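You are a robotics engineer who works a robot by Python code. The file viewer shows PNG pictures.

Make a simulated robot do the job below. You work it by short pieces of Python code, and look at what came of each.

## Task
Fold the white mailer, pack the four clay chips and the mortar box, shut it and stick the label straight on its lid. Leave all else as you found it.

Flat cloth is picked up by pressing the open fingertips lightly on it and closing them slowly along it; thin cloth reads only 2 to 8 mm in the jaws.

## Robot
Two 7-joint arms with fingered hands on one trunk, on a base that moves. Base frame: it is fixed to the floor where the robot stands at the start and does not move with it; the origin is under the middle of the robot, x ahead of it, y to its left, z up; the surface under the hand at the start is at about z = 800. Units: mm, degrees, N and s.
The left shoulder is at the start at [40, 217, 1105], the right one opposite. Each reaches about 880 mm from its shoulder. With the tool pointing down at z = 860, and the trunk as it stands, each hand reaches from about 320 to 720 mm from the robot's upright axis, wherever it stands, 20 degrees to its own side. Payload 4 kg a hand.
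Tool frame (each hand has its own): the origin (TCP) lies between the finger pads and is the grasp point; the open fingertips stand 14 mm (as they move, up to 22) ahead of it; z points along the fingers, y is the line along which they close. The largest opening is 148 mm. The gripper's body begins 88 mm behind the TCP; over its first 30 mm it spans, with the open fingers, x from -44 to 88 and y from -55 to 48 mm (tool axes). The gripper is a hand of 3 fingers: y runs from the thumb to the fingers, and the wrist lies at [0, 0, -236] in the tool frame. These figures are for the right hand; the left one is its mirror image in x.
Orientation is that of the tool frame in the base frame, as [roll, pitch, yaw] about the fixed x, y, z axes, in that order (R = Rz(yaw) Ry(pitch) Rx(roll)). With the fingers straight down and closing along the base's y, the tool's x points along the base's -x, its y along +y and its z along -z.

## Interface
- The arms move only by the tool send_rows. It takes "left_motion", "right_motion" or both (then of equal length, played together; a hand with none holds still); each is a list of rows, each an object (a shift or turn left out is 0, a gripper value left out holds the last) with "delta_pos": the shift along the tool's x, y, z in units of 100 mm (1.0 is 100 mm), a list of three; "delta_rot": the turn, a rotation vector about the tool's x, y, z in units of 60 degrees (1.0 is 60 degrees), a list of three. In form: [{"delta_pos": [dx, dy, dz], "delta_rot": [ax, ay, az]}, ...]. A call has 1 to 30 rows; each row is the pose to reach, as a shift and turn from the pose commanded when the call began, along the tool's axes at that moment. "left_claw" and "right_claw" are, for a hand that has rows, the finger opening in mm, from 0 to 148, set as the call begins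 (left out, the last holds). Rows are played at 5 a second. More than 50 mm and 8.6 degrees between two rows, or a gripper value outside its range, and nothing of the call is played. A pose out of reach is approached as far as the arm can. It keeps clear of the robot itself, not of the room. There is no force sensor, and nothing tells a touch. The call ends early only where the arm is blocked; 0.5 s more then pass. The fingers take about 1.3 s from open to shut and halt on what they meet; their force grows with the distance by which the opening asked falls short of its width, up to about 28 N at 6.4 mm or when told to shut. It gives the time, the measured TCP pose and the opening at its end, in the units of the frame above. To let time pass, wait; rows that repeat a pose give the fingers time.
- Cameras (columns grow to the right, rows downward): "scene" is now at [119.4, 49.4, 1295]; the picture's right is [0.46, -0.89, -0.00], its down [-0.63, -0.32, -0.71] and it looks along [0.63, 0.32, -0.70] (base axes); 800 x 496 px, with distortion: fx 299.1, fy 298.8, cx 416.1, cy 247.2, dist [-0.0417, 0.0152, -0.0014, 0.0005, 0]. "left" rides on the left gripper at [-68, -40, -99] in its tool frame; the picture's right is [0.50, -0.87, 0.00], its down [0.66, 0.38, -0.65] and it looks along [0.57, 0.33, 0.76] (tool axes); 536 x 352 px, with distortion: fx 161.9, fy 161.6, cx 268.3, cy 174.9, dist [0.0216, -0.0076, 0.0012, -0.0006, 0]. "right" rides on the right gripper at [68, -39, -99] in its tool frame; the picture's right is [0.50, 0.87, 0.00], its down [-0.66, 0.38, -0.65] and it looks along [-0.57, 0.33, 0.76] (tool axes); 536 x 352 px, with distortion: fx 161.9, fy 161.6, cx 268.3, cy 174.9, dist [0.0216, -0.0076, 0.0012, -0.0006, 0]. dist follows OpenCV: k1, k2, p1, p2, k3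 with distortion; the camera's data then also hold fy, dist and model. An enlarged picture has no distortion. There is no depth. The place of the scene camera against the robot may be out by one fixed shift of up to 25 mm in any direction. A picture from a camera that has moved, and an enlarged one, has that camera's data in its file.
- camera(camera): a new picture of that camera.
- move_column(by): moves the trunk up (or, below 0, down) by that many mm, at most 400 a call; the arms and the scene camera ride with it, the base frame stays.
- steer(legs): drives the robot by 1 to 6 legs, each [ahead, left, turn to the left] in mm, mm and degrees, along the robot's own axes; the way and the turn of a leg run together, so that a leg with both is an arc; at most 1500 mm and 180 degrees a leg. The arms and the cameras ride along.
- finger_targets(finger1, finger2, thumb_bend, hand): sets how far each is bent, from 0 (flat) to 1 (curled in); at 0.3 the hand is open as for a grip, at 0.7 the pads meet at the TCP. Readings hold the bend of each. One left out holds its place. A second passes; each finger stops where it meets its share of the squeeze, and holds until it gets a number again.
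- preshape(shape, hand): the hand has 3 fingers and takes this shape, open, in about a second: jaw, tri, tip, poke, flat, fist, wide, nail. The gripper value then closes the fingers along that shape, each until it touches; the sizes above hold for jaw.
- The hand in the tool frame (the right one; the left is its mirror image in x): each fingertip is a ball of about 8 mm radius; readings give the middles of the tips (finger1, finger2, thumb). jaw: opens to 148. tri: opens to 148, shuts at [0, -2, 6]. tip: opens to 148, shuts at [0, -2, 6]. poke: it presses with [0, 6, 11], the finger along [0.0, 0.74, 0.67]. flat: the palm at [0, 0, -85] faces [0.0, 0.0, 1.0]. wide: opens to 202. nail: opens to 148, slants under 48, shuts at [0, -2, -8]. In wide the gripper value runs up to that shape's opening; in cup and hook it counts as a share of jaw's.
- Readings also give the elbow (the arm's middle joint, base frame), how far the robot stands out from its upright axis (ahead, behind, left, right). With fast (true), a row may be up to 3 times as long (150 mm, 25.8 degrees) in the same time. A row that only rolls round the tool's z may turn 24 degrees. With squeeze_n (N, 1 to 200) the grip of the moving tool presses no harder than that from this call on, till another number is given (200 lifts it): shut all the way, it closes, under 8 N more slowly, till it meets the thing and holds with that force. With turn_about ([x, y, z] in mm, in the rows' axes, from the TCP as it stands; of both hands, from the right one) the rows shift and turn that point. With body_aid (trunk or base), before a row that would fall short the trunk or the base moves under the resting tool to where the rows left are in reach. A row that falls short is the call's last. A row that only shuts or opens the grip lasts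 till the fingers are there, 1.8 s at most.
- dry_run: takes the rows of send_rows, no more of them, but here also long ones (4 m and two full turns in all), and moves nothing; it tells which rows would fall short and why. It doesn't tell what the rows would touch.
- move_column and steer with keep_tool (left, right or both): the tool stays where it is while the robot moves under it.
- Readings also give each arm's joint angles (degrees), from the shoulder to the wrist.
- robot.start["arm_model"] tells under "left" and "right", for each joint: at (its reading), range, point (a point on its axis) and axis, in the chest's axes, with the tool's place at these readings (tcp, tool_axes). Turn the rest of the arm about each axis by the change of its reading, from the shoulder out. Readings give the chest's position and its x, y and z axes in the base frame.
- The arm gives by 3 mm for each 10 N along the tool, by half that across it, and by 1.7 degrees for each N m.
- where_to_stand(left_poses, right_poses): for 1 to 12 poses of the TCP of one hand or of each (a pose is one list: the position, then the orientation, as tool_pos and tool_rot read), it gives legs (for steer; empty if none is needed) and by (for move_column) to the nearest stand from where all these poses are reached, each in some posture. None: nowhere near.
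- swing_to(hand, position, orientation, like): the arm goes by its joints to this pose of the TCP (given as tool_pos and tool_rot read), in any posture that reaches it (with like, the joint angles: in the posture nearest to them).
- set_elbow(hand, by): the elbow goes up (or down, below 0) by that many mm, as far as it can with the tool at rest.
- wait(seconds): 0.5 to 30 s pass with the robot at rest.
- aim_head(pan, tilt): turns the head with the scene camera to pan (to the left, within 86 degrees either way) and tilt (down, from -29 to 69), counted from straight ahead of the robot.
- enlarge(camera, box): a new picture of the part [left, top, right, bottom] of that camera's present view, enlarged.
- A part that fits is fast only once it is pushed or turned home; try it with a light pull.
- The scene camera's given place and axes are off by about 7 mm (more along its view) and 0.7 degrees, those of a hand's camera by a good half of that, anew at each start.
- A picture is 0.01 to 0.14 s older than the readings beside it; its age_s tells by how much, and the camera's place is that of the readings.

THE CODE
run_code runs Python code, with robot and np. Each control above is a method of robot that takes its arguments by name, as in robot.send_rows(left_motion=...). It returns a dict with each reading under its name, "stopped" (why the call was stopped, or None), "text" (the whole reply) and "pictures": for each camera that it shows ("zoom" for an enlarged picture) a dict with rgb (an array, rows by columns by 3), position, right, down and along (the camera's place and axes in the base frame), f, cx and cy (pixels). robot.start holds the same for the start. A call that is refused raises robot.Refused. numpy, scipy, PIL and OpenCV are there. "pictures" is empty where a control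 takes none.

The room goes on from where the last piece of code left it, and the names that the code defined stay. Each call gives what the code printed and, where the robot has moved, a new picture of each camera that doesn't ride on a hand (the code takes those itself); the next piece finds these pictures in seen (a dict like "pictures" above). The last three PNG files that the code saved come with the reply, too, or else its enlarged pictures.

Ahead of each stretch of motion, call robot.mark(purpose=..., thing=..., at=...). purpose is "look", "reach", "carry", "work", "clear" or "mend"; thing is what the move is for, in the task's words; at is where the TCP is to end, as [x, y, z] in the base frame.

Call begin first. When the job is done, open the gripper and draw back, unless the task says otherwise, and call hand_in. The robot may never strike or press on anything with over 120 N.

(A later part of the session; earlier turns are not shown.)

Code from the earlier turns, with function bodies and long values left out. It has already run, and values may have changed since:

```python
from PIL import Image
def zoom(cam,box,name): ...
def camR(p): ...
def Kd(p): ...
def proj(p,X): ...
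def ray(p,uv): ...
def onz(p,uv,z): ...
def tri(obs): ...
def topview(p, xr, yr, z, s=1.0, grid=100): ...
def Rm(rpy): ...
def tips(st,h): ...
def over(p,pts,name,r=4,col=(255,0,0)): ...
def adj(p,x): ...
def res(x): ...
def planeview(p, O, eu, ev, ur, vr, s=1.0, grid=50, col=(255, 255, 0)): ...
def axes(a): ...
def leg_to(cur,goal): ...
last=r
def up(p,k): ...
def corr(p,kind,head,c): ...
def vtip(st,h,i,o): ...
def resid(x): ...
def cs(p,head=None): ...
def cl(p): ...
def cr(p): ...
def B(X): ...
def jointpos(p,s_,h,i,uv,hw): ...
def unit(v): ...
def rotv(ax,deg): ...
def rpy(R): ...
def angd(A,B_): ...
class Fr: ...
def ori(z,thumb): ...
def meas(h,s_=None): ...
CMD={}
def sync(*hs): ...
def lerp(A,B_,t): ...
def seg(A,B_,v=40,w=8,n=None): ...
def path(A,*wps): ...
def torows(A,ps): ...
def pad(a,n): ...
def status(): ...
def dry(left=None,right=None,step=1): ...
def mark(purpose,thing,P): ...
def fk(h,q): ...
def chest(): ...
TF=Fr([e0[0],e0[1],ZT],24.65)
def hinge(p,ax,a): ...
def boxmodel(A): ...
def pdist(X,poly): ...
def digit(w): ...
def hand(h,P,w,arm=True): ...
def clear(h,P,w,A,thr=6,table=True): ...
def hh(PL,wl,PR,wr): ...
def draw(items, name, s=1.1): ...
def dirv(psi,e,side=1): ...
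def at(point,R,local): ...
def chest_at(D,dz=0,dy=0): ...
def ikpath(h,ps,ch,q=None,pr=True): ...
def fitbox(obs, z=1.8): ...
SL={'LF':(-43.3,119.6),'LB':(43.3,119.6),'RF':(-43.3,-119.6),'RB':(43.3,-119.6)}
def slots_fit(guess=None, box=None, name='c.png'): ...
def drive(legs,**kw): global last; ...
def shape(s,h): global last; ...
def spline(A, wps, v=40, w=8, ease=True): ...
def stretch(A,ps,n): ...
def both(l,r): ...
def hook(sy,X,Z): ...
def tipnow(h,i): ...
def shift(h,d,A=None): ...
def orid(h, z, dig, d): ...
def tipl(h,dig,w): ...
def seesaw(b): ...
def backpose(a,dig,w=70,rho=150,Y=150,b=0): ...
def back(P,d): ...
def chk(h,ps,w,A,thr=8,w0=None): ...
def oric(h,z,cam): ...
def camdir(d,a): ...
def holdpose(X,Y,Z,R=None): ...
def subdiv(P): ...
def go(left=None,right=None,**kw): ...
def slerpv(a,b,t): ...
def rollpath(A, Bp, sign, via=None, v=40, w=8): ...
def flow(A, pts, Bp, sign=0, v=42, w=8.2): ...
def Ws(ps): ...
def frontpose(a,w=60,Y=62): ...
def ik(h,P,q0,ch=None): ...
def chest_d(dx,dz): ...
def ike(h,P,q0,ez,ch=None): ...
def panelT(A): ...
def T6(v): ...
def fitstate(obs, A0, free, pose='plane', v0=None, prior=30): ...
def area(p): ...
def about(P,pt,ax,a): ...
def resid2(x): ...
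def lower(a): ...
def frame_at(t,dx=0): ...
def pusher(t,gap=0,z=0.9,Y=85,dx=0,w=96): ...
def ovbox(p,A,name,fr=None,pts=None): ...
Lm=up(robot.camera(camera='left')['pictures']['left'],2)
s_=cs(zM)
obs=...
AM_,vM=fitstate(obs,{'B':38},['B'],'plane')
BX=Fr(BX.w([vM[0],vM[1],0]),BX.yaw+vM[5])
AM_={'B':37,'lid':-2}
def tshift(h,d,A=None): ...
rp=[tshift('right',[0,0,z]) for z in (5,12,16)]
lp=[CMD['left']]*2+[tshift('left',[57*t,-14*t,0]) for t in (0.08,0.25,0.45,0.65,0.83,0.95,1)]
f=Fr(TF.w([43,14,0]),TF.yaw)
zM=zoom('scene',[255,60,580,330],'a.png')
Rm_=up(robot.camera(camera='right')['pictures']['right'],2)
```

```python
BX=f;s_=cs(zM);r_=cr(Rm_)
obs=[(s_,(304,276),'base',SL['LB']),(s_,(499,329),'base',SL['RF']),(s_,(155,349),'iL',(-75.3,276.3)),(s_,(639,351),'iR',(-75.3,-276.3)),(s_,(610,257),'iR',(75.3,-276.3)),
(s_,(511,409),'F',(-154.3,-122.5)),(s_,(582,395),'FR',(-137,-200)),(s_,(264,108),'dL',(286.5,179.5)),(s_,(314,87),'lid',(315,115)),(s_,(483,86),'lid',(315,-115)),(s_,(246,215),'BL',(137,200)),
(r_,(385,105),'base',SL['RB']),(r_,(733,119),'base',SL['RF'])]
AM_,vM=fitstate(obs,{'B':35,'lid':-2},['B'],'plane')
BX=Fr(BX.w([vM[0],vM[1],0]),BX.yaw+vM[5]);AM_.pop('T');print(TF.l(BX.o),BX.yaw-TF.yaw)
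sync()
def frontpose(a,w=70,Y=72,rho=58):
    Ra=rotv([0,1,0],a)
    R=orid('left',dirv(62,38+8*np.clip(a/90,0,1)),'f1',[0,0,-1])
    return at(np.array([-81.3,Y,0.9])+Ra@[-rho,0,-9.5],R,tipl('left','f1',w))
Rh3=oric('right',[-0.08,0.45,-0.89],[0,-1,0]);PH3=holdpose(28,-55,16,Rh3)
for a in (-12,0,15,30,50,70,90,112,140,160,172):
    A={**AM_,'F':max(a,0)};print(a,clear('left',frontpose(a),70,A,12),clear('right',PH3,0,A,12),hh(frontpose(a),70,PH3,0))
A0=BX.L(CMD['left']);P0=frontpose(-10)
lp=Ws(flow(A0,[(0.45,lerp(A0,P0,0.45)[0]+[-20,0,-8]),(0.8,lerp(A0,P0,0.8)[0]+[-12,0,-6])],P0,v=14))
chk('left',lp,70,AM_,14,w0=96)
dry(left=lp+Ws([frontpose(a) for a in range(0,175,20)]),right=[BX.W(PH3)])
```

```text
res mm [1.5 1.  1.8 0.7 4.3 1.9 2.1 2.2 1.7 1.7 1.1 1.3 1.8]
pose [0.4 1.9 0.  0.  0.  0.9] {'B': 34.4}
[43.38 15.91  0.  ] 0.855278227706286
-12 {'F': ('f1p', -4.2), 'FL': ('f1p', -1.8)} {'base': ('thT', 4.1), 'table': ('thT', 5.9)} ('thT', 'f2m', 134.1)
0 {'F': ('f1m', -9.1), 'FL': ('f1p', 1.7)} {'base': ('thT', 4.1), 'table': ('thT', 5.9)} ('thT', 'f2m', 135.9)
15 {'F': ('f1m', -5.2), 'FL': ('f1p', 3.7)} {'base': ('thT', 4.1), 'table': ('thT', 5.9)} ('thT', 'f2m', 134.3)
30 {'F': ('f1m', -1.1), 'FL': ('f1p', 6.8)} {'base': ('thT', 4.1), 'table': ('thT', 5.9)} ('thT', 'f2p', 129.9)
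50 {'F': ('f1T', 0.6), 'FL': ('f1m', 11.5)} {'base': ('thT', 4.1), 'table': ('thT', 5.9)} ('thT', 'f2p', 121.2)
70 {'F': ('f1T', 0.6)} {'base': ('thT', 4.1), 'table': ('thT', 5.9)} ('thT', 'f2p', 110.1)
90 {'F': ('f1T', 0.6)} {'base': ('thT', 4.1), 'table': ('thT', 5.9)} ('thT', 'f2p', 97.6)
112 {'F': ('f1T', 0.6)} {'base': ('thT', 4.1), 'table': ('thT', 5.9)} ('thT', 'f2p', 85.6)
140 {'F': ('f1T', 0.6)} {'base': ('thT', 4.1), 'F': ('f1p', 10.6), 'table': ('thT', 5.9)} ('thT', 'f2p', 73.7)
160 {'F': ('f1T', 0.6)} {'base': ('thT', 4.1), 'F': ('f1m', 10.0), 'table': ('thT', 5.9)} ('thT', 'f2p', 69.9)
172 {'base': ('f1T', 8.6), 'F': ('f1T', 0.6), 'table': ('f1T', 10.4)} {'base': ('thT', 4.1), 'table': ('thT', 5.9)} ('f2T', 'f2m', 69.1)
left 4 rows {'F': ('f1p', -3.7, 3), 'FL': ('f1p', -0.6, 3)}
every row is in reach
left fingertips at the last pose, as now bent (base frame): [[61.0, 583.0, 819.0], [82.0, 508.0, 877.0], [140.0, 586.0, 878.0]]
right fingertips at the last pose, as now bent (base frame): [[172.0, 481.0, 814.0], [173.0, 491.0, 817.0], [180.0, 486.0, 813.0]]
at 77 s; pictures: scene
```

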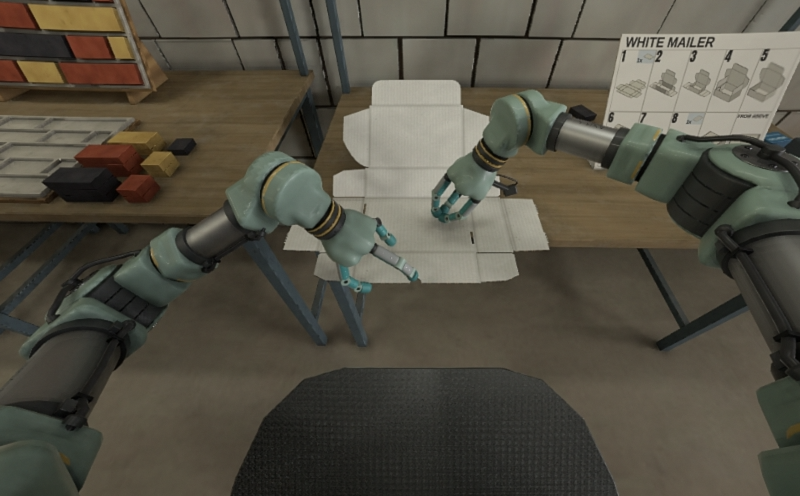

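```python
def frontpose(a,w=70,Y=66,off=9.5):
    Ra=rotv([0,1,0],a);t=np.clip(a/40,0,1);rho=65-7*t
    R=orid('left',dirv(56+6*t,34+12*np.clip(a/90,0,1)),'f1',[0,0,-1])
    return at(np.array([-81.3,Y,0.9])+Ra@[-rho,0,-off],R,tipl('left','f1',w))
P0=frontpose(-8)
lp=Ws(flow(A0,[(0.45,lerp(A0,P0,0.45)[0]+[-20,0,-8]),(0.8,lerp(A0,P0,0.8)[0]+[-12,0,-6])],P0,v=12))
chk('left',lp,70,AM_,14,w0=96)
A=BX.L(CMD['right']);PH3=holdpose(28,-55,12.5,Rh3)
rp=Ws(flow(A,[(0.65,lerp(A,PH3,0.85)[0]+[0,0,8])],PH3,v=8))
l,r=both(lp,rp)
mark('reach','white mailer front wall',l[-1])
go(l,r,lc=70);print(BX.l(tips(last,'right')))
lp=Ws([frontpose(a) for a in (0,8,18,30,44,58,72,86,98,106,110)])
mark('work','white mailer front wall',lp[-1])
go(left=lp)
Lm=up(robot.camera(camera='left')['pictures']['left'],2);ovbox(cl(Lm),{**AM_,'F':110},'a.png')
Rm_=up(robot.camera(camera='right')['pictures']['right'],2);ovbox(cr(Rm_),{**AM_,'F':110},'b.png')
```

```text
left 5 rows {'F': ('f1T', 2.1, 0), 'FL': ('f1p', 13.8, 4)}
left box [-134.5   51.4   20.9] err [-0.8  1.2 -0.5] rot err 0.2 open 69.5 q [  28.   41.  -41.  130. -150.   69.   46.] elb [-396.  430.   57.]
right box [ 28.  -59.3  20.4] err [-0.4 -1.6  2.6] rot err 0.5 open 0.0 q [ 84.  18. -92.  55. -92.  85.  38.] elb [-196. -313.  266.]
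[[ 21.51 -58.81  13.8 ]
 [ 25.94 -50.08  18.67]
 [ 31.1  -59.52  15.14]]
left box [-60.   45.   91.8] err [-2.2  2.6 -1. ] rot err 0.7 open 68.7 q [  56.   35.  -49.  113. -136.   88.   35.] elb [-280.  400.  147.]
right box [ 30.2 -58.   24.6] err [ 1.7 -0.3  6.8] rot err 0.3 open 0.0 q [ 84.  18. -92.  55. -92.  85.  38.] elb [-197. -311.  267.]
at 82 s; pictures: scene, a.png, b.png
```

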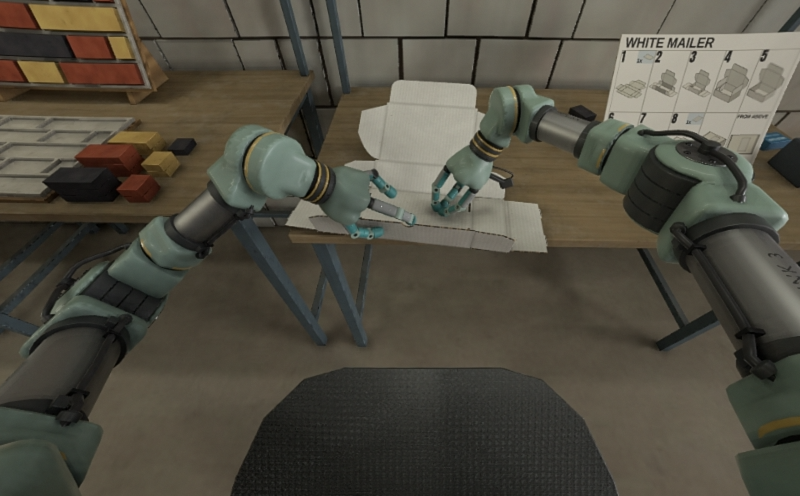

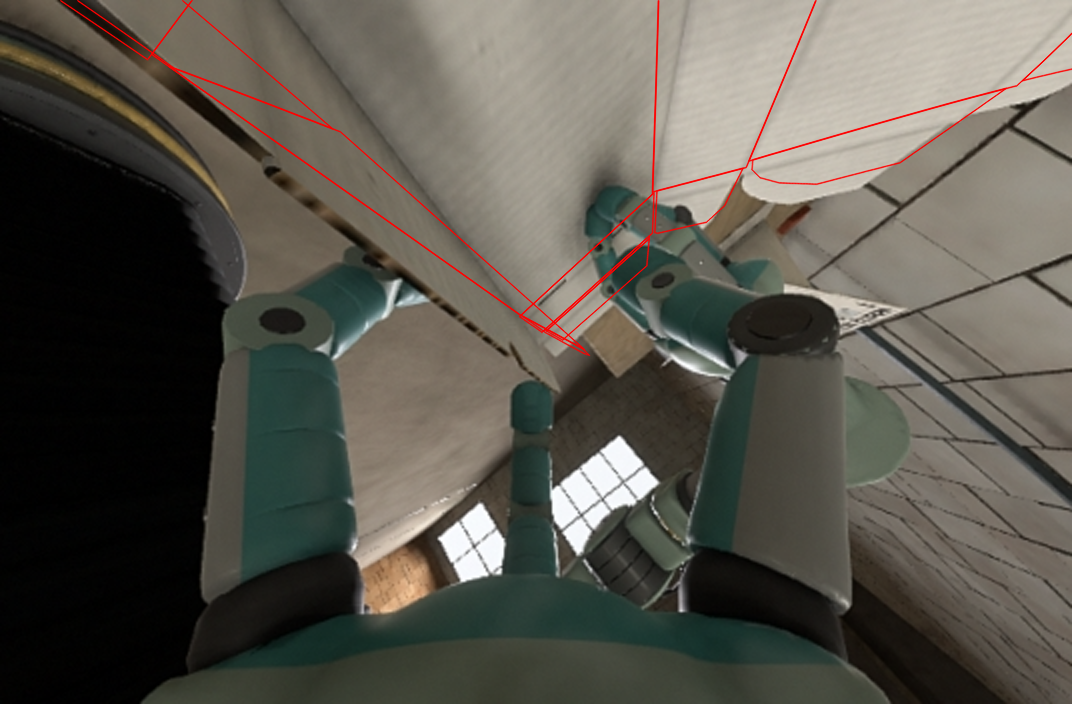

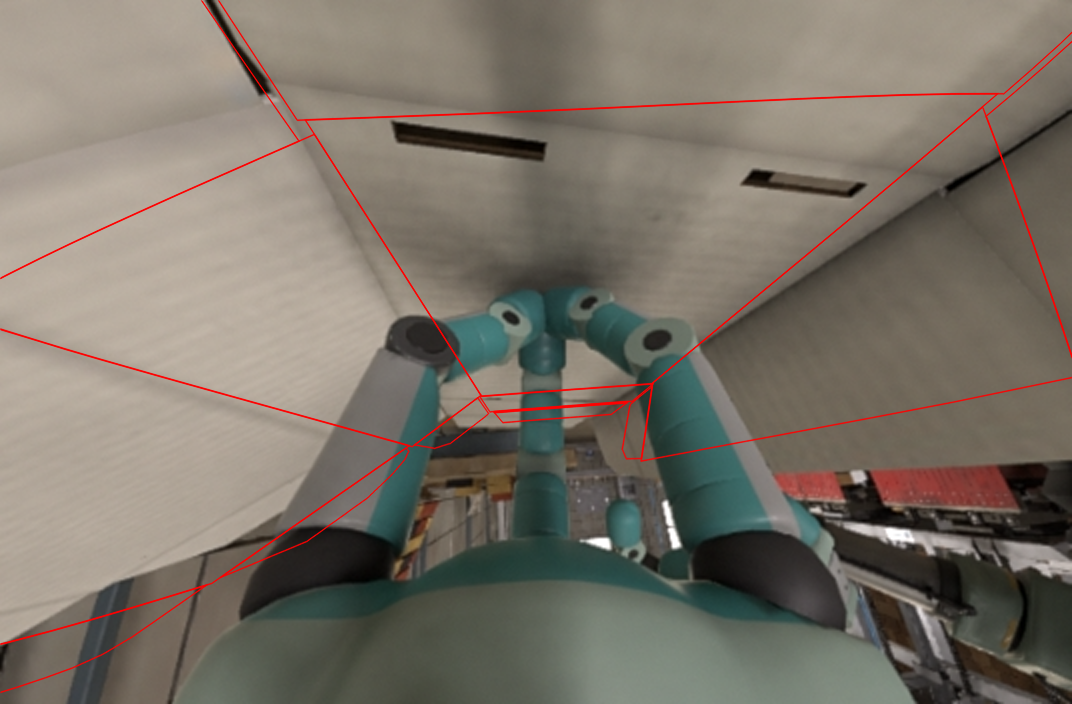

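```python
zM=zoom('scene',[275,140,565,270],'a.png')
Image.fromarray(Lm['rgb']).save('b.png')
zN=zoom('scene',[330,60,560,205],'c.png')
```

```text
at 82 s; pictures: a.png, b.png, c.png
```

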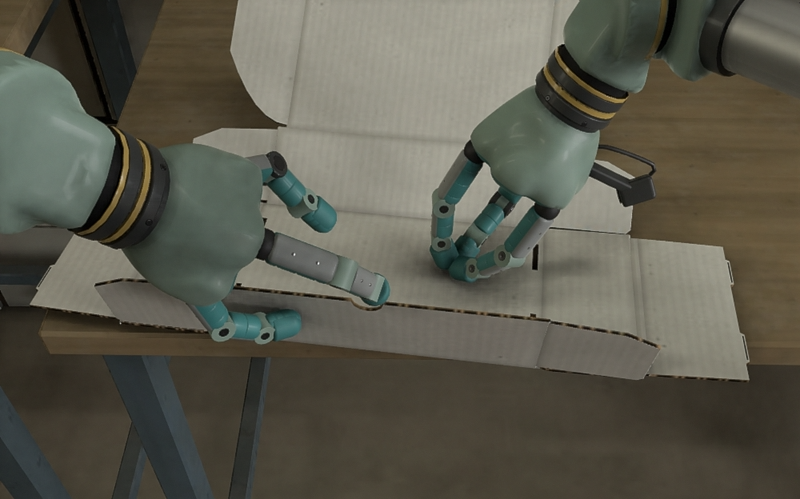

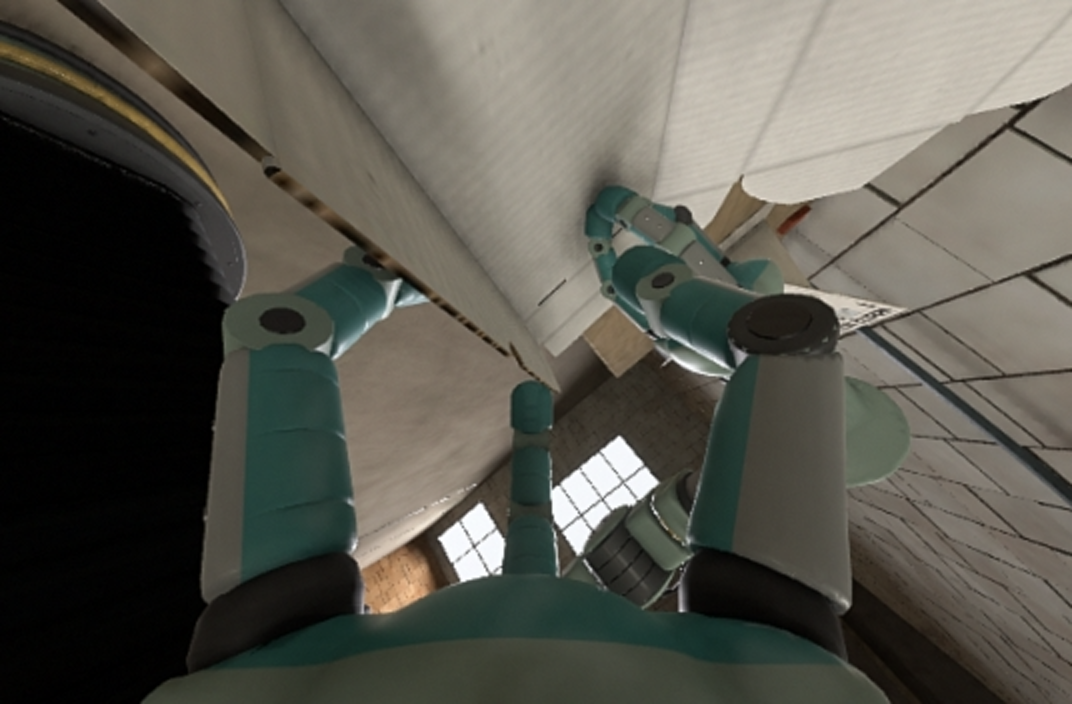

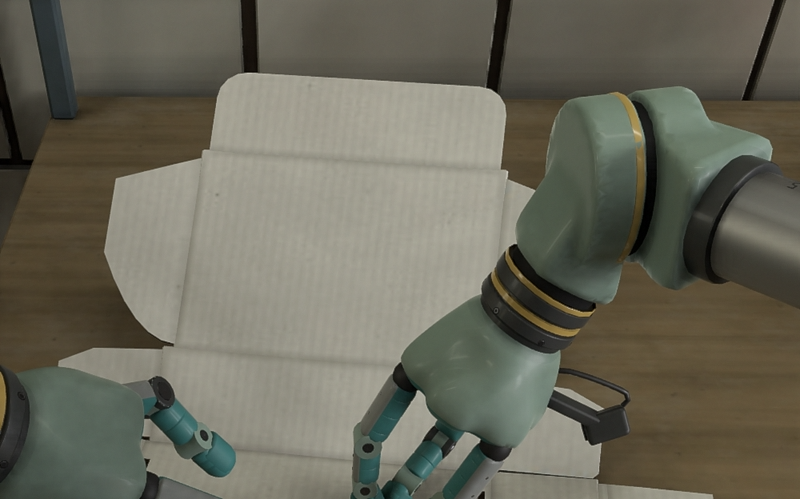

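```python
s_=cs(zM);r_=cr(Rm_);l_=cl(Lm);s2=cs(zN)
obs=[(s_,(30,305),'iL',(-75.3,276.3)),(s_,(749,379),'iR',(-75.3,-276.3)),(s_,(722,247),'iR',(75.3,-276.3)),(s_,(549,321),'F',(-154.3,-122.5)),(s_,(659,347),'FR',(-137,-200)),(s_,(95,285),'FL',(-137,200)),(s_,(535,258),'base',SL['RB']),
(s_,(193,140),'BL',(137,200)),(s2,(203,151),'lid',(315,115)),(s2,(508,171),'lid',(315,-115)),(s2,(116,179),'dL',(286.5,179.5)),
(l_,(275,168),'F',(-154.3,122.5)),(l_,(512,350),'F',(-154.3,-122.5)),(l_,(552,292),'base',SL['RF']),
(r_,(470,141),'base',SL['RB']),(r_,(804,183),'base',SL['RF'])]
AM_,vM=fitstate(obs,{'B':35,'lid':-2,'F':80},['B','F','oR','oL'],'full')
ovbox(s_,AM_,'a.png');ovbox(l_,AM_,'b.png')
print(clear('left',BX.L(meas('left')),70,AM_,15),clear('right',BX.L(meas('right')),0,AM_,15));print(boxmodel(AM_)['base'].round(1))
```

```text
res mm [ 0.4  0.1  0.1  0.8  1.8  1.5  0.3  2.3  0.4  1.4  0.7  4.7 49.4  3.7  3.   3.5]
pose [18.2  0.4  5.5  0.1  3.8 -7.8] {'B': 35.0, 'F': 71.2, 'oR': 2.1, 'oL': -0.5}
{'F': ('f1T', -2.8)} {'base': ('thT', 3.7), 'table': ('thT', 9.2)}
[[ -79.2 -113.1   11.6]
 [  81.5 -135.2    0.7]
 [ 115.8  113.9    1.1]
 [ -44.9  136.    12. ]]
at 82 s; pictures: a.png, b.png
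```

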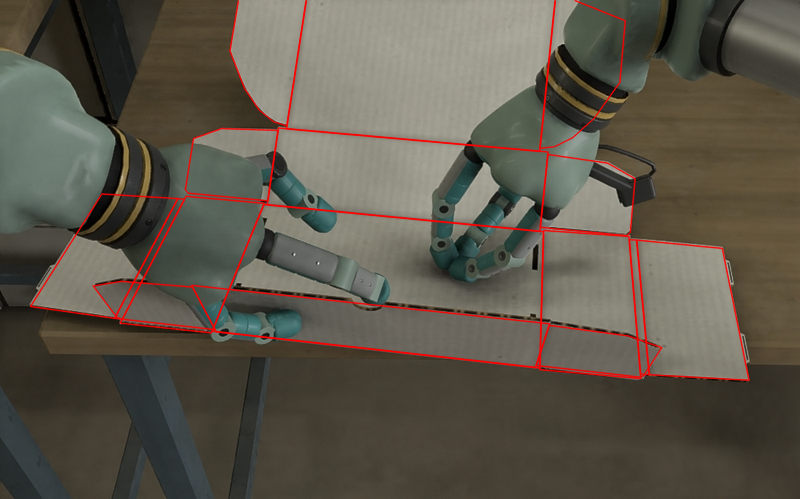

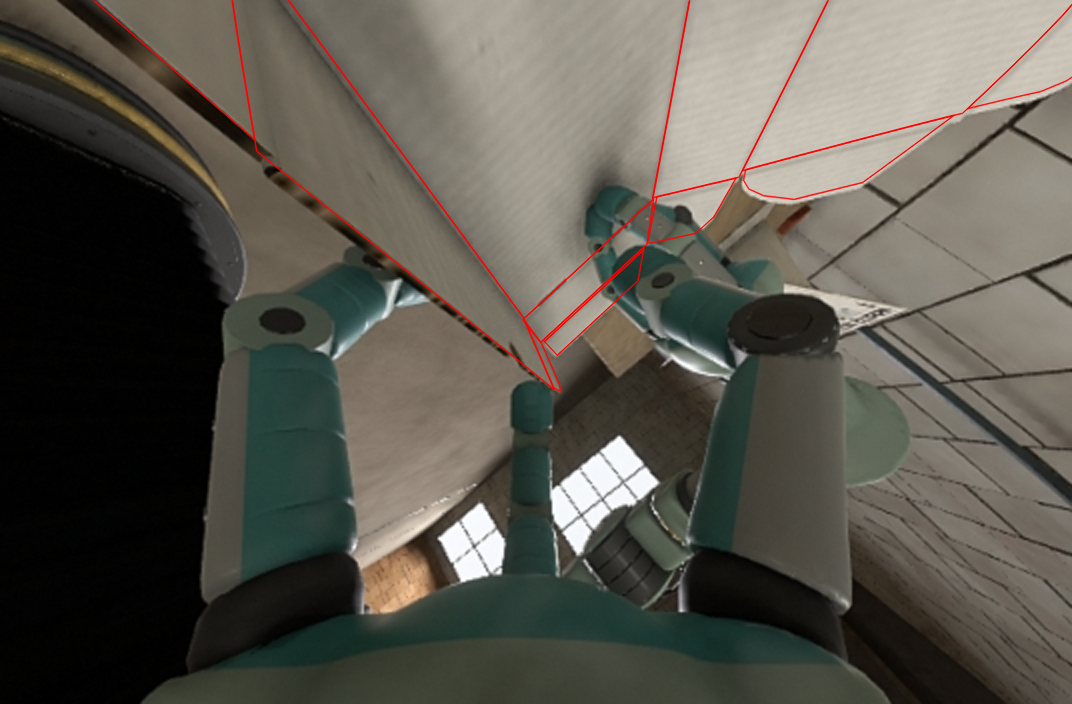

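```python
BXp=BX
BX=Fr(BX.w([vM[0],vM[1],0]),BX.yaw+vM[5]);AM_={'B':35,'lid':-2}
A0=BX.L(CMD['left']);tl=tipl('left','f1',70);t0=A0[0]+A0[1]@tl;print(t0)
def fp(a,Y,R,rho=56,off=9.5): return at(np.array([-81.3,Y,0.9])+rotv([0,1,0],a)@[-rho,0,-off],R,tl)
R2=orid('left',dirv(60,36),'f1',[0,0,-1])
lp=Ws([fp(a,t0[1],lerp(A0,(A0[0],R2),t)[1],rho) for a,t,rho in ((66,.1,60),(56,.3,57),(44,.55,57),(32,.8,58),(22,1,60))])
mark('mend','white mailer front wall',lp[-1])
go(left=lp);print(BX.l(tips(last,'left')))
Lm=up(robot.camera(camera='left')['pictures']['left'],2);ovbox(cl(Lm),{**AM_,'F':25},'b.png')
Rm_=up(robot.camera(camera='right')['pictures']['right'],2);ovbox(cr(Rm_),{**AM_,'F':25},'c.png')
zM=zoom('scene',[275,140,565,290],'a.png');ovbox(cs(zM),{**AM_,'F':25},'a.png')
```

```text
[-96.73  52.92  58.65]
left box [-130.9   35.    54.2] err [-0.6 -0.3  1.3] rot err 0.5 open 68.8 q [  40.   41.  -42.  120. -129.   72.   28.] elb [-421.  377.   94.]
right box [ 17.3 -57.6  20.7] err [-0.8 -1.4  2.9] rot err 0.2 open 0.0 q [ 84.  18. -92.  55. -92.  85.  38.] elb [-167. -336.  265.]
[[-141.32   53.07   16.55]
 [-153.7     1.32   67.98]
 [ -89.92   38.59   68.01]]
at 84 s; pictures: scene, b.png, c.png, a.png
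```

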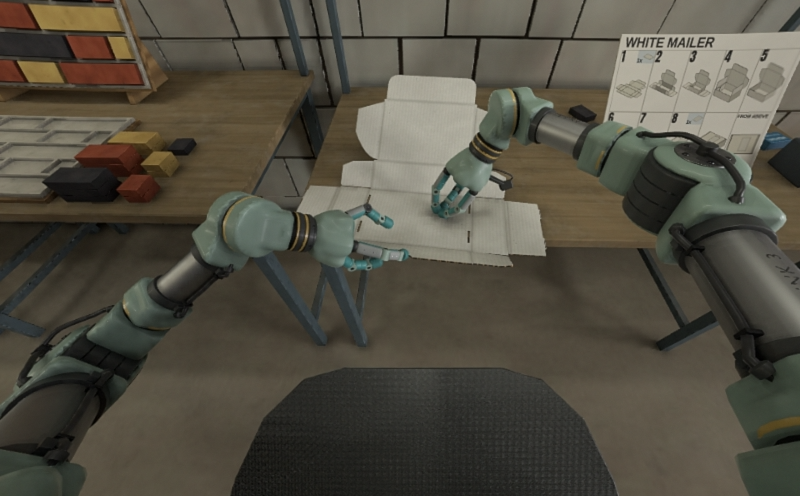

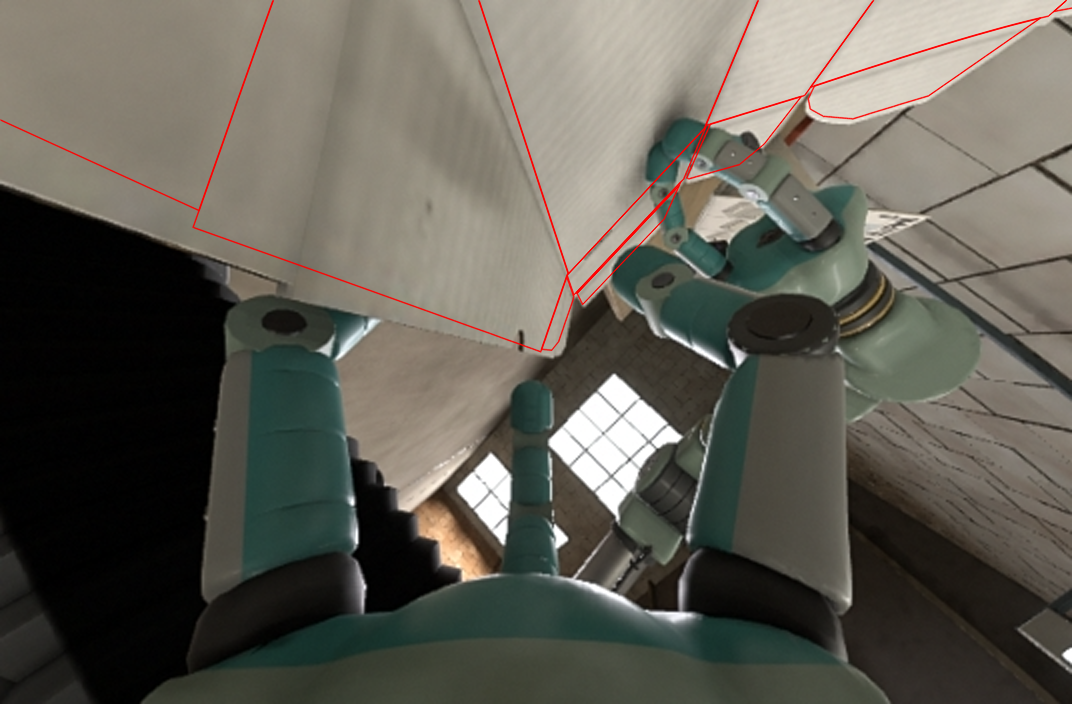

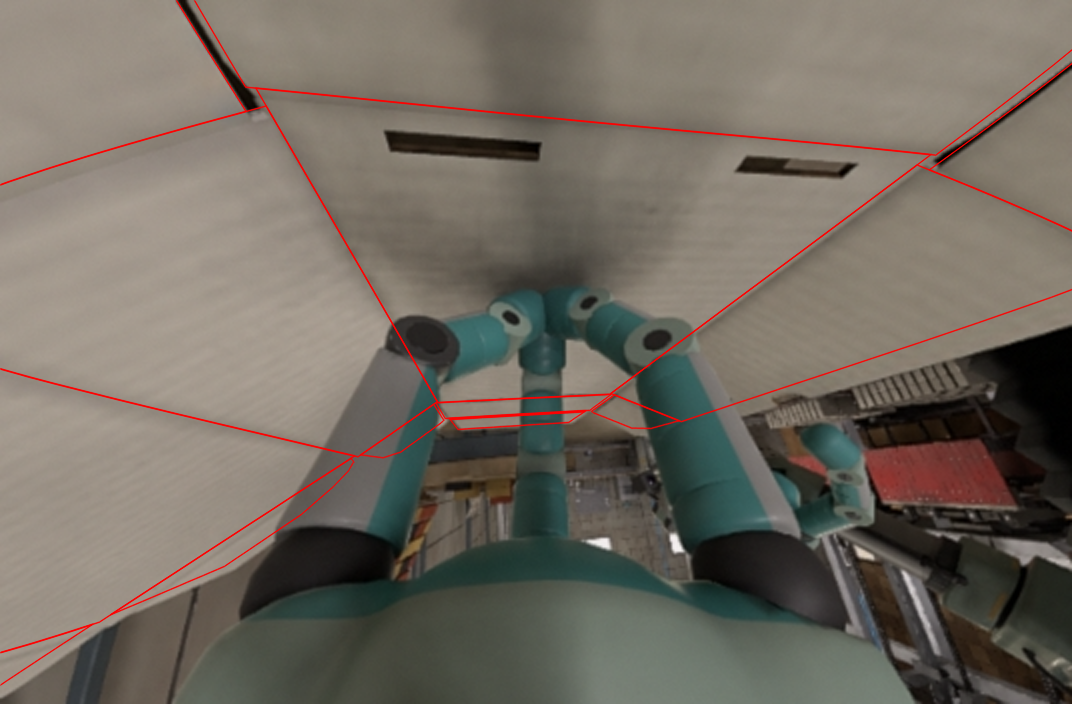

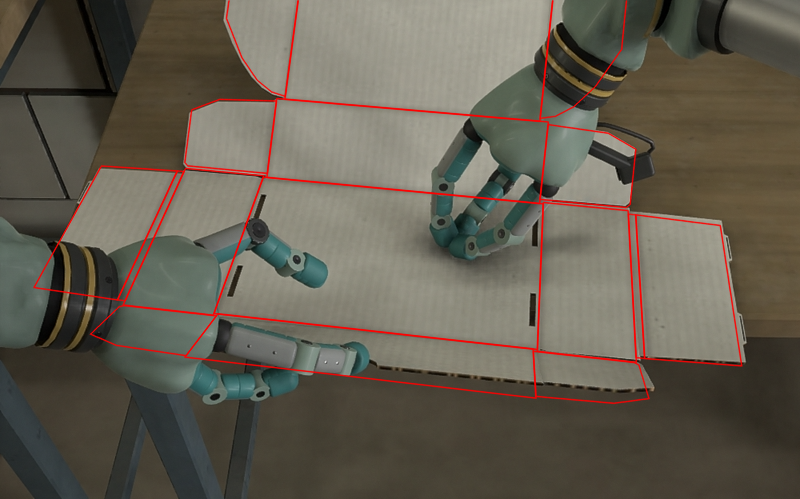

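```python
s_=cs(zM);r_=cr(Rm_);l_=cl(Lm)
obs=[(s_,(745,362),'iR',(-75.3,-276.3)),(s_,(722,221),'iR',(75.3,-276.3)),(s_,(101,167),'iL',(75.3,276.3)),(s_,(538,383),'F',(-154.3,-122.5)),(s_,(655,388),'FR',(-137,-200)),(s_,(532,309),'base',SL['RF']),(s_,(234,281),'base',SL['LF']),
(l_,(285,284),'F',(-154.3,122.5)),
(r_,(463,145),'base',SL['RB']),(r_,(797,167),'base',SL['RF'])]
AM_,vM=fitstate(obs,{'B':35,'lid':-2,'F':38},['F'],'plane')
print(clear('left',BX.L(meas('left')),70,AM_,25))
BX=Fr(BX.w([vM[0],vM[1],0]),BX.yaw+vM[5]);AM_.pop('T');print(TF.l(BX.o),BX.yaw-TF.yaw)
ovbox(s_,AM_,'a.png');ovbox(l_,AM_,'b.png');ovbox(r_,AM_,'c.png')
```

```text
res mm [1.2 2.4 1.9 2.7 2.  0.7 1.  3.8 2.1 2.2]
pose [-1.2 -1.1  0.   0.   0.   0.6] {'F': 33.6}
{'F': ('f1T', 10.6), 'FL': ('f1p', 20.4)}
[60.25 15.67  0.  ] -6.367747952855481
at 84 s; pictures: a.png, b.png, c.png
```

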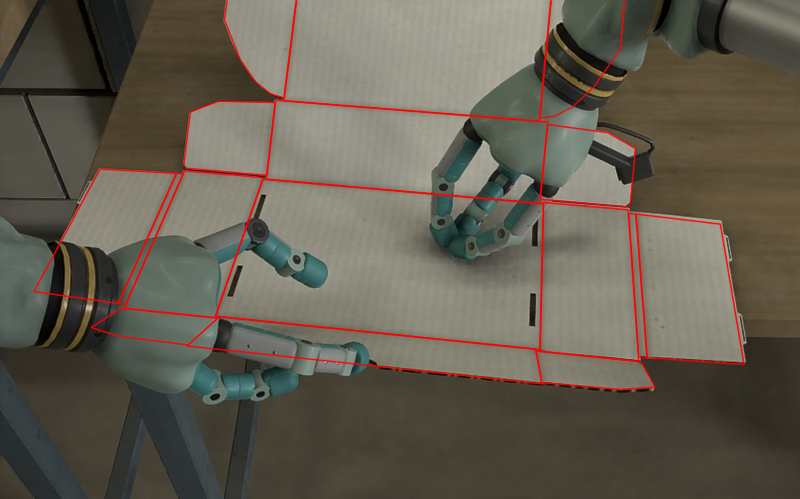

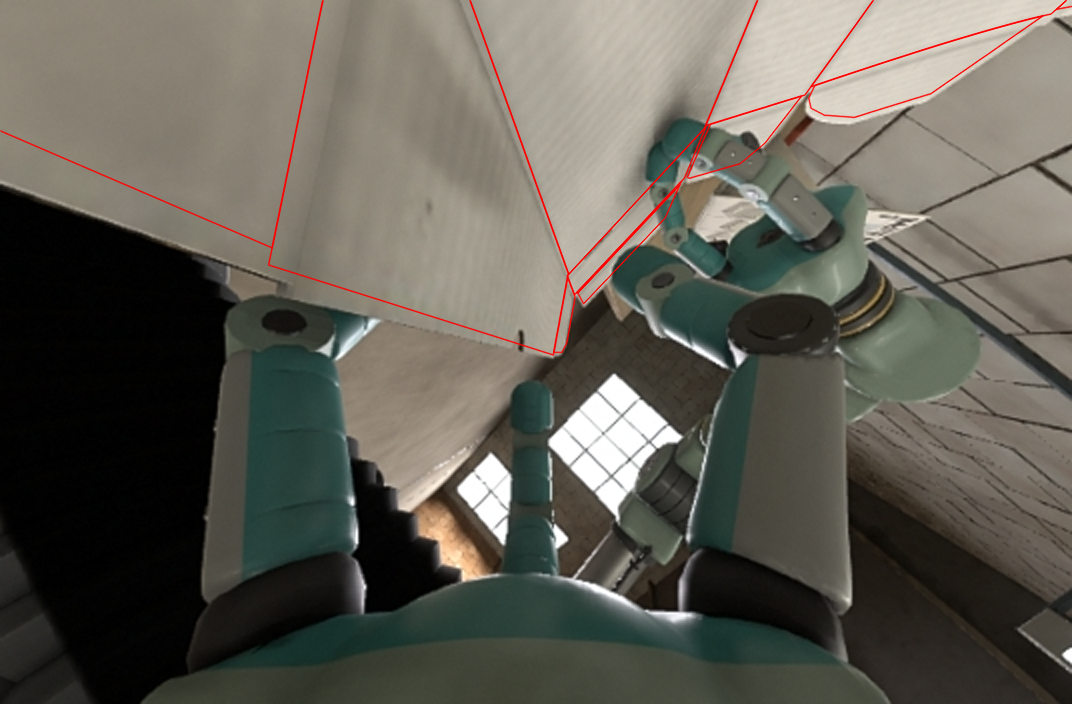

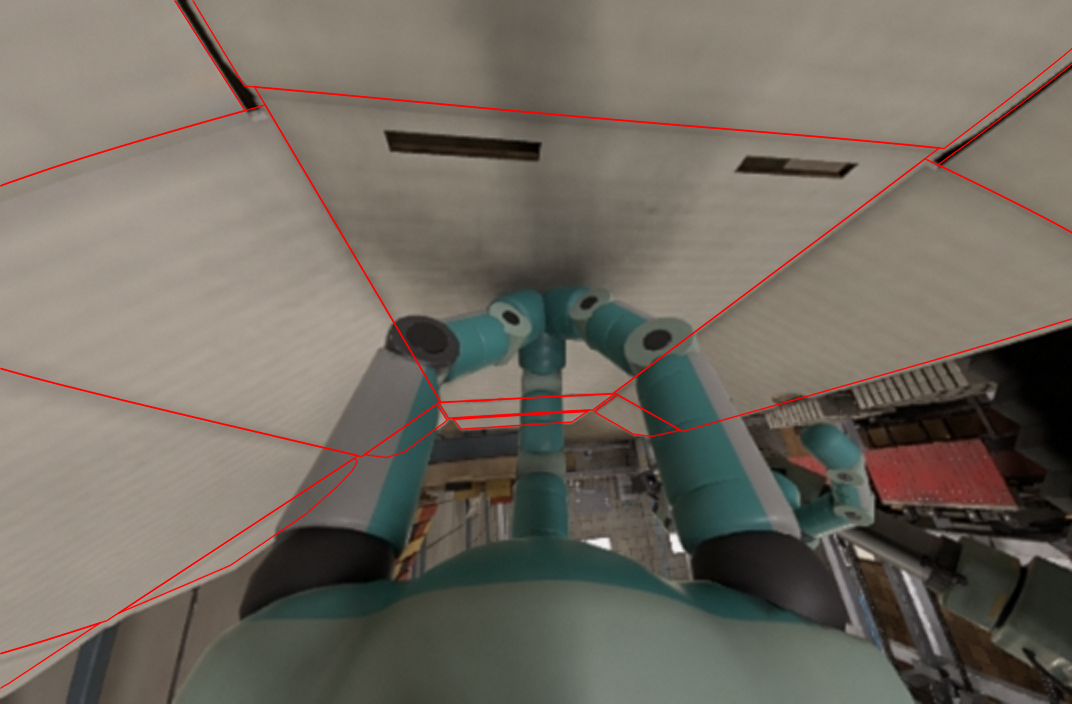

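```python
sync()
AM_['F']=35
def frontpose(a,Y=48):
    rho=np.interp(a,[20,40,115,175],[63,65,50,47]);R=orid('left',dirv(60,np.interp(a,[20,100,175],[36,42,52])),'f1',[0,0,-1])
    return fp(a,Y,R,rho,10)
Rh3=oric('right',[-0.1,0.5,-0.86],[0,-1,0]);PH3=holdpose(22,-28,9,Rh3)
for a in (30,50,70,90,112,140,160,172):
    A={**AM_,'F':a};print(a,clear('left',frontpose(a),70,A,12),clear('right',holdpose(22,-28,16,Rh3),0,A,12),hh(frontpose(a),70,holdpose(22,-28,16,Rh3),0))
dry(left=Ws([frontpose(a) for a in range(30,175,20)]),right=[BX.W(PH3)])
```

```text
30 {'F': ('f1T', 1.1)} {'base': ('thT', 3.8), 'table': ('thT', 5.6)} ('thT', 'f2p', 109.8)
50 {'F': ('f1T', 1.1)} {'base': ('thT', 3.8), 'table': ('thT', 5.6)} ('thT', 'f2p', 99.1)
70 {'F': ('f1T', 1.1)} {'base': ('thT', 3.8), 'table': ('thT', 5.6)} ('thT', 'f2p', 83.9)
90 {'F': ('f1T', 1.1)} {'base': ('thT', 3.8), 'table': ('thT', 5.6)} ('thT', 'f2p', 67.6)
112 {'F': ('f1T', 1.1)} {'base': ('thT', 3.8), 'table': ('thT', 5.6)} ('thT', 'f2p', 49.5)
140 {'F': ('f1T', 1.1)} {'base': ('thT', 3.8), 'F': ('f1p', 5.2), 'table': ('thT', 5.6)} ('thT', 'f2p', 29.9)
160 {'F': ('f1T', 1.1)} {'base': ('thT', 3.8), 'F': ('f1m', 5.1), 'table': ('thT', 5.6)} ('thT', 'f2p', 23.0)
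172 {'base': ('f1T', 7.6), 'F': ('f1T', 1.1), 'table': ('f1T', 9.4)} {'base': ('thT', 3.8), 'F': ('f1m', 11.2), 'table': ('thT', 5.6)} ('thT', 'f2m', 22.2)
every row is in reach
left fingertips at the last pose, as now bent (base frame): [[95.0, 566.0, 817.0], [107.0, 506.0, 857.0], [157.0, 561.0, 857.0]]
right fingertips at the last pose, as now bent (base frame): [[168.0, 508.0, 804.0], [170.0, 517.0, 808.0], [177.0, 511.0, 804.0]]
at 84 s; pictures: scene
```

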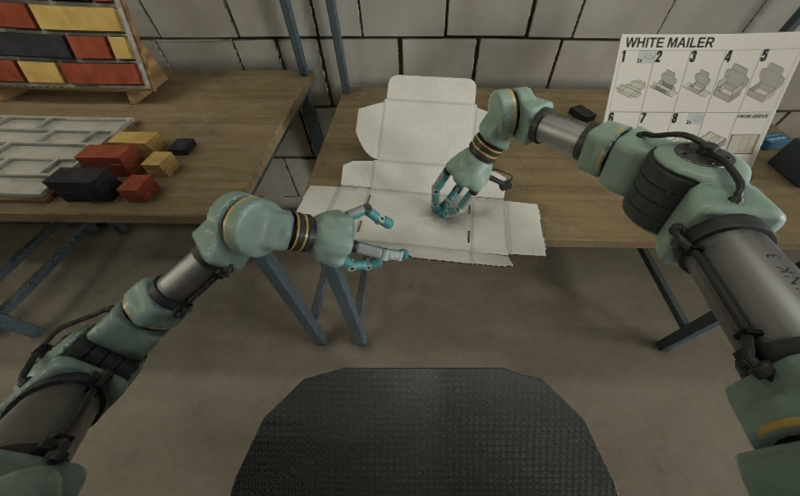

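```python
CMD['right']=(CMD['right'][0]-[0,0,2.9],CMD['right'][1])
A=BX.L(CMD['right']);PH3=holdpose(22,-28,9.5,Rh3)
rp=Ws([(A[0]+[0,2,9],A[1])]+[(lerp(A,PH3,t)[0]+[0,0,z],lerp(A,PH3,t)[1]) for t,z in ((0.5,14),(0.95,12),(1,5),(1,0))])
lp=Ws(seg(BX.L(CMD['left']),frontpose(28),n=5))
mark('reach','white mailer base',rp[-1])
go(lp,rp)
lp=Ws([frontpose(a) for a in (35,44,56,70,84,96,105,110)])
mark('work','white mailer front wall',lp[-1])
go(left=lp)
A={**AM_,'F':110}
Lm=up(robot.camera(camera='left')['pictures']['left'],2);ovbox(cl(Lm),A,'b.png')
zM=zoom('scene',[275,140,565,290],'a.png');ovbox(cs(zM),A,'a.png')
```

```text
left box [-131.2   30.    59.3] err [ 0.7  0.1 -0.8] rot err 0.3 open 68.8 q [  40.   40.  -42.  121. -130.   74.   30.] elb [-410.  374.   98.]
right box [ 23.4 -31.2  20.2] err [ 0.8 -0.2  5.5] rot err 0.3 open 0.0 q [ 82.  17. -90.  56. -91.  80.  48.] elb [-171. -326.  253.]
left box [-61.9  25.7  88.2] err [-1.2 -0.6  0.6] rot err 0.7 open 68.9 q [  56.   33.  -48.  105. -129.   83.   26.] elb [-339.  348.  143.]
right box [ 25.  -29.2  19.5] err [2.4 1.8 4.8] rot err 0.4 open 0.0 q [ 82.  17. -90.  55. -91.  80.  49.] elb [-171. -326.  253.]
at 88 s; pictures: scene, b.png, a.png
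```

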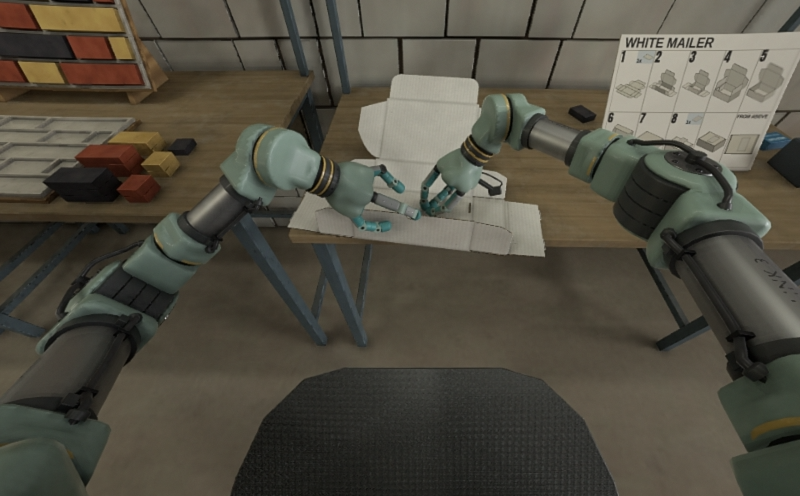

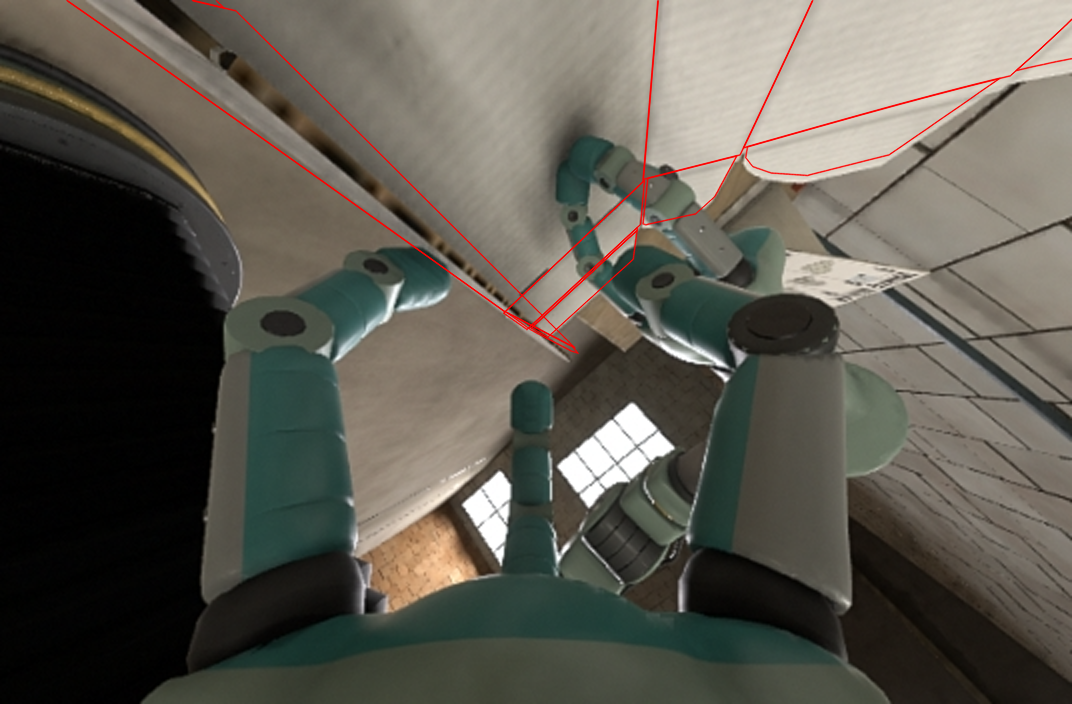

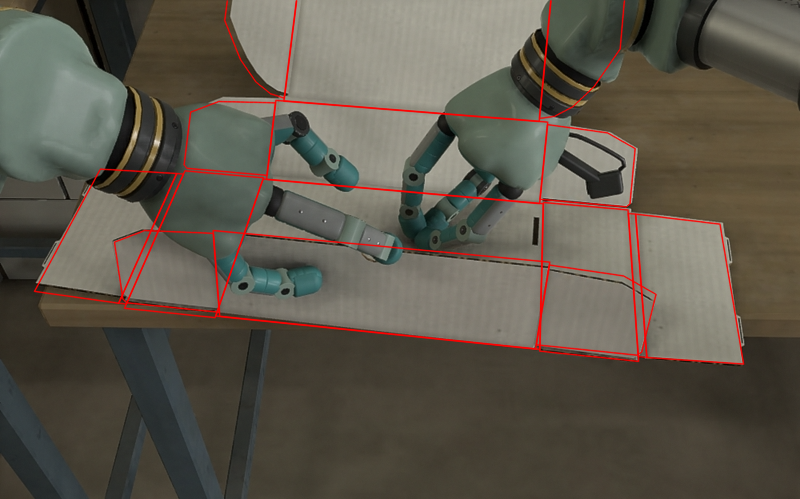

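```python
BX=Fr(BX.w([3,0,0]),BX.yaw-0.5)
lp=Ws([frontpose(a) for a in (116,126,138,150,160,168,173)])
mark('work','white mailer front wall',lp[-1])
go(left=lp)
A={**AM_,'F':172}
zM=zoom('scene',[275,140,565,290],'a.png');ovbox(cs(zM),A,'a.png')
Lm=up(robot.camera(camera='left')['pictures']['left'],2);ovbox(cl(Lm),A,'b.png')
```

```text
left box [-27.2  25.7  62.4] err [-6.4  3.8 14.5] rot err 1.1 open 67.0 q [  63.   27.  -56.   90. -130.   87.   19.] elb [-306.  315.  170.]
right box [ 22.6 -31.3  20.4] err [ 2.7 -0.4  5.7] rot err 0.4 open 0.0 q [ 82.  16. -90.  54. -91.  80.  47.] elb [-172. -327.  256.]
at 90 s; pictures: scene, a.png, b.png
```

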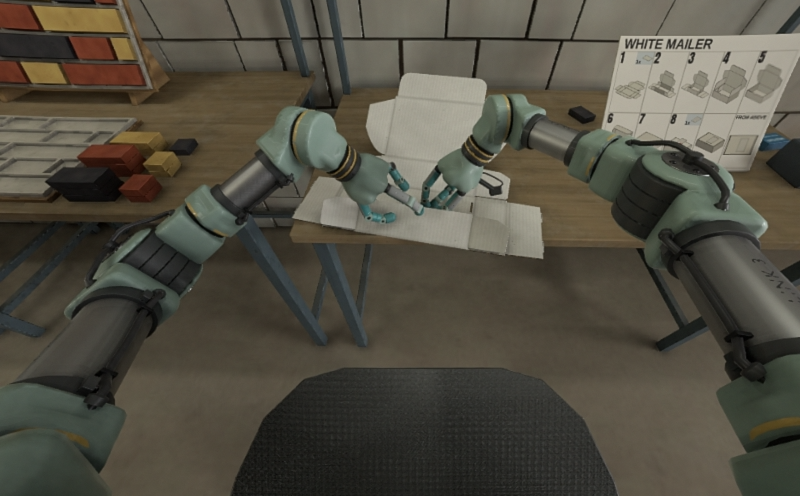

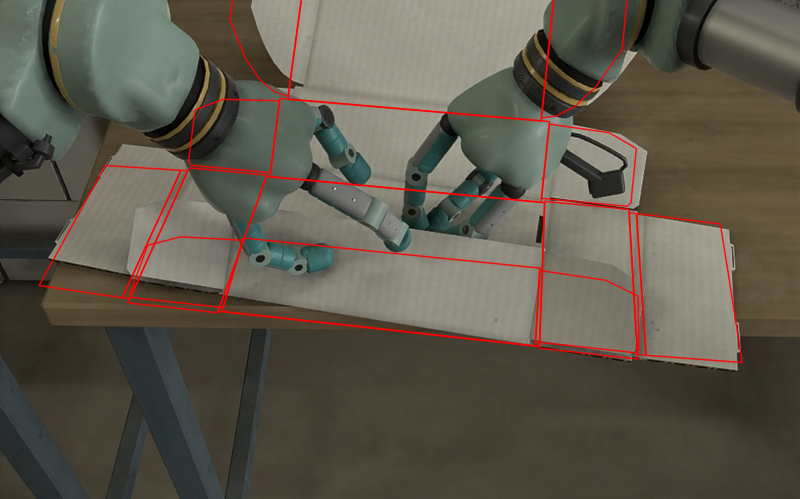

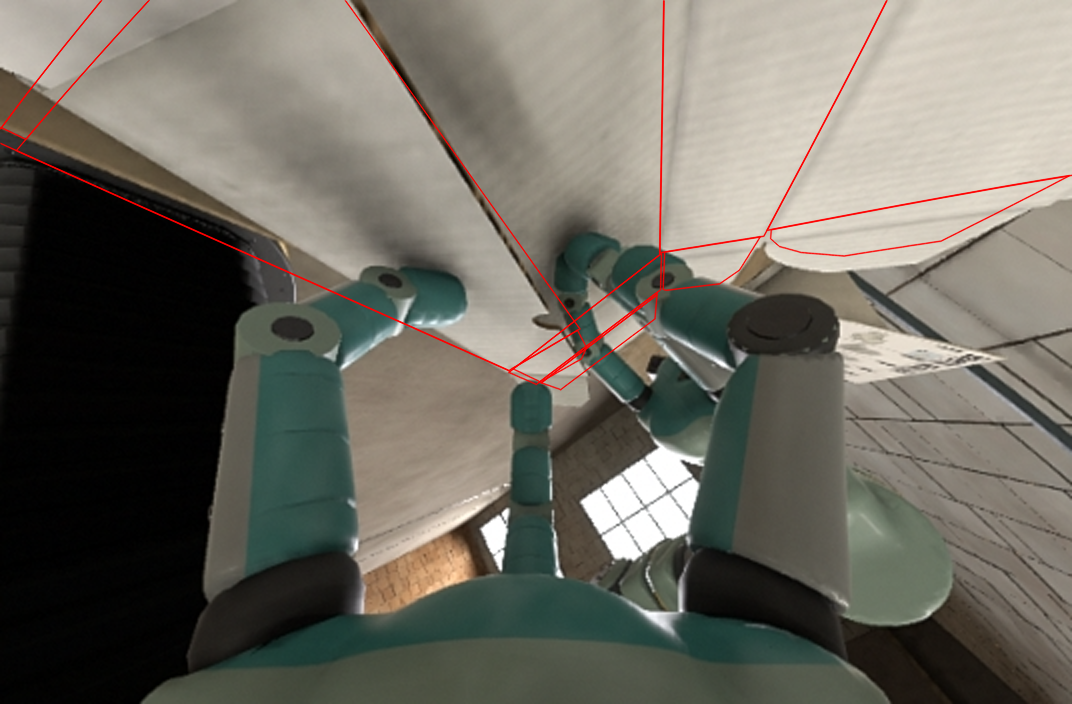

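```python
Rm_=up(robot.camera(camera='right')['pictures']['right'],2)
s_=cs(zM);r_=cr(Rm_);l_=cl(Lm)
obs=[(s_,(737,370),'iR',(-75.3,-276.3)),(s_,(730,229),'iR',(75.3,-276.3)),(s_,(121,146),'iL',(75.3,276.3)),(s_,(49,259),'iL',(-75.3,276.3)),(s_,(546,251),'F',(-154.3,-122.5)),(s_,(630,278),'FR',(-137,-200)),(s_,(135,208),'FL',(-137,200))]
A_,vM=fitstate(obs,{'B':35,'lid':-2,'F':145},['F','FL','FR'],'plane')
print(clear('left',BX.L(meas('left')),70,A_,25),clear('right',BX.L(meas('right')),0,A_,25))
ovbox(r_,A_,'c.png');zoom('scene',[390,180,480,236],'a.png')
print(BX.l(tips(last,'left')))
```

```text
res mm [0.5 2.3 1.3 0.5 1.8 0.4 2. ]
pose [ 9.6 -1.3  0.   0.   0.  -3.8] {'F': 126.6, 'FL': -0.3, 'FR': 26.6}
{'base': ('f1T', 21.7), 'F': ('f1d', -8.1), 'table': ('f1T', 23.5)} {'base': ('thT', 3.0), 'F': ('f1p', 14.4), 'table': ('thT', 4.8)}
[[-43.2   44.5   40.08]
 [-48.01 -10.71  71.24]
 [ 15.48  27.03  70.25]]
at 90 s; pictures: c.png, a.png
```

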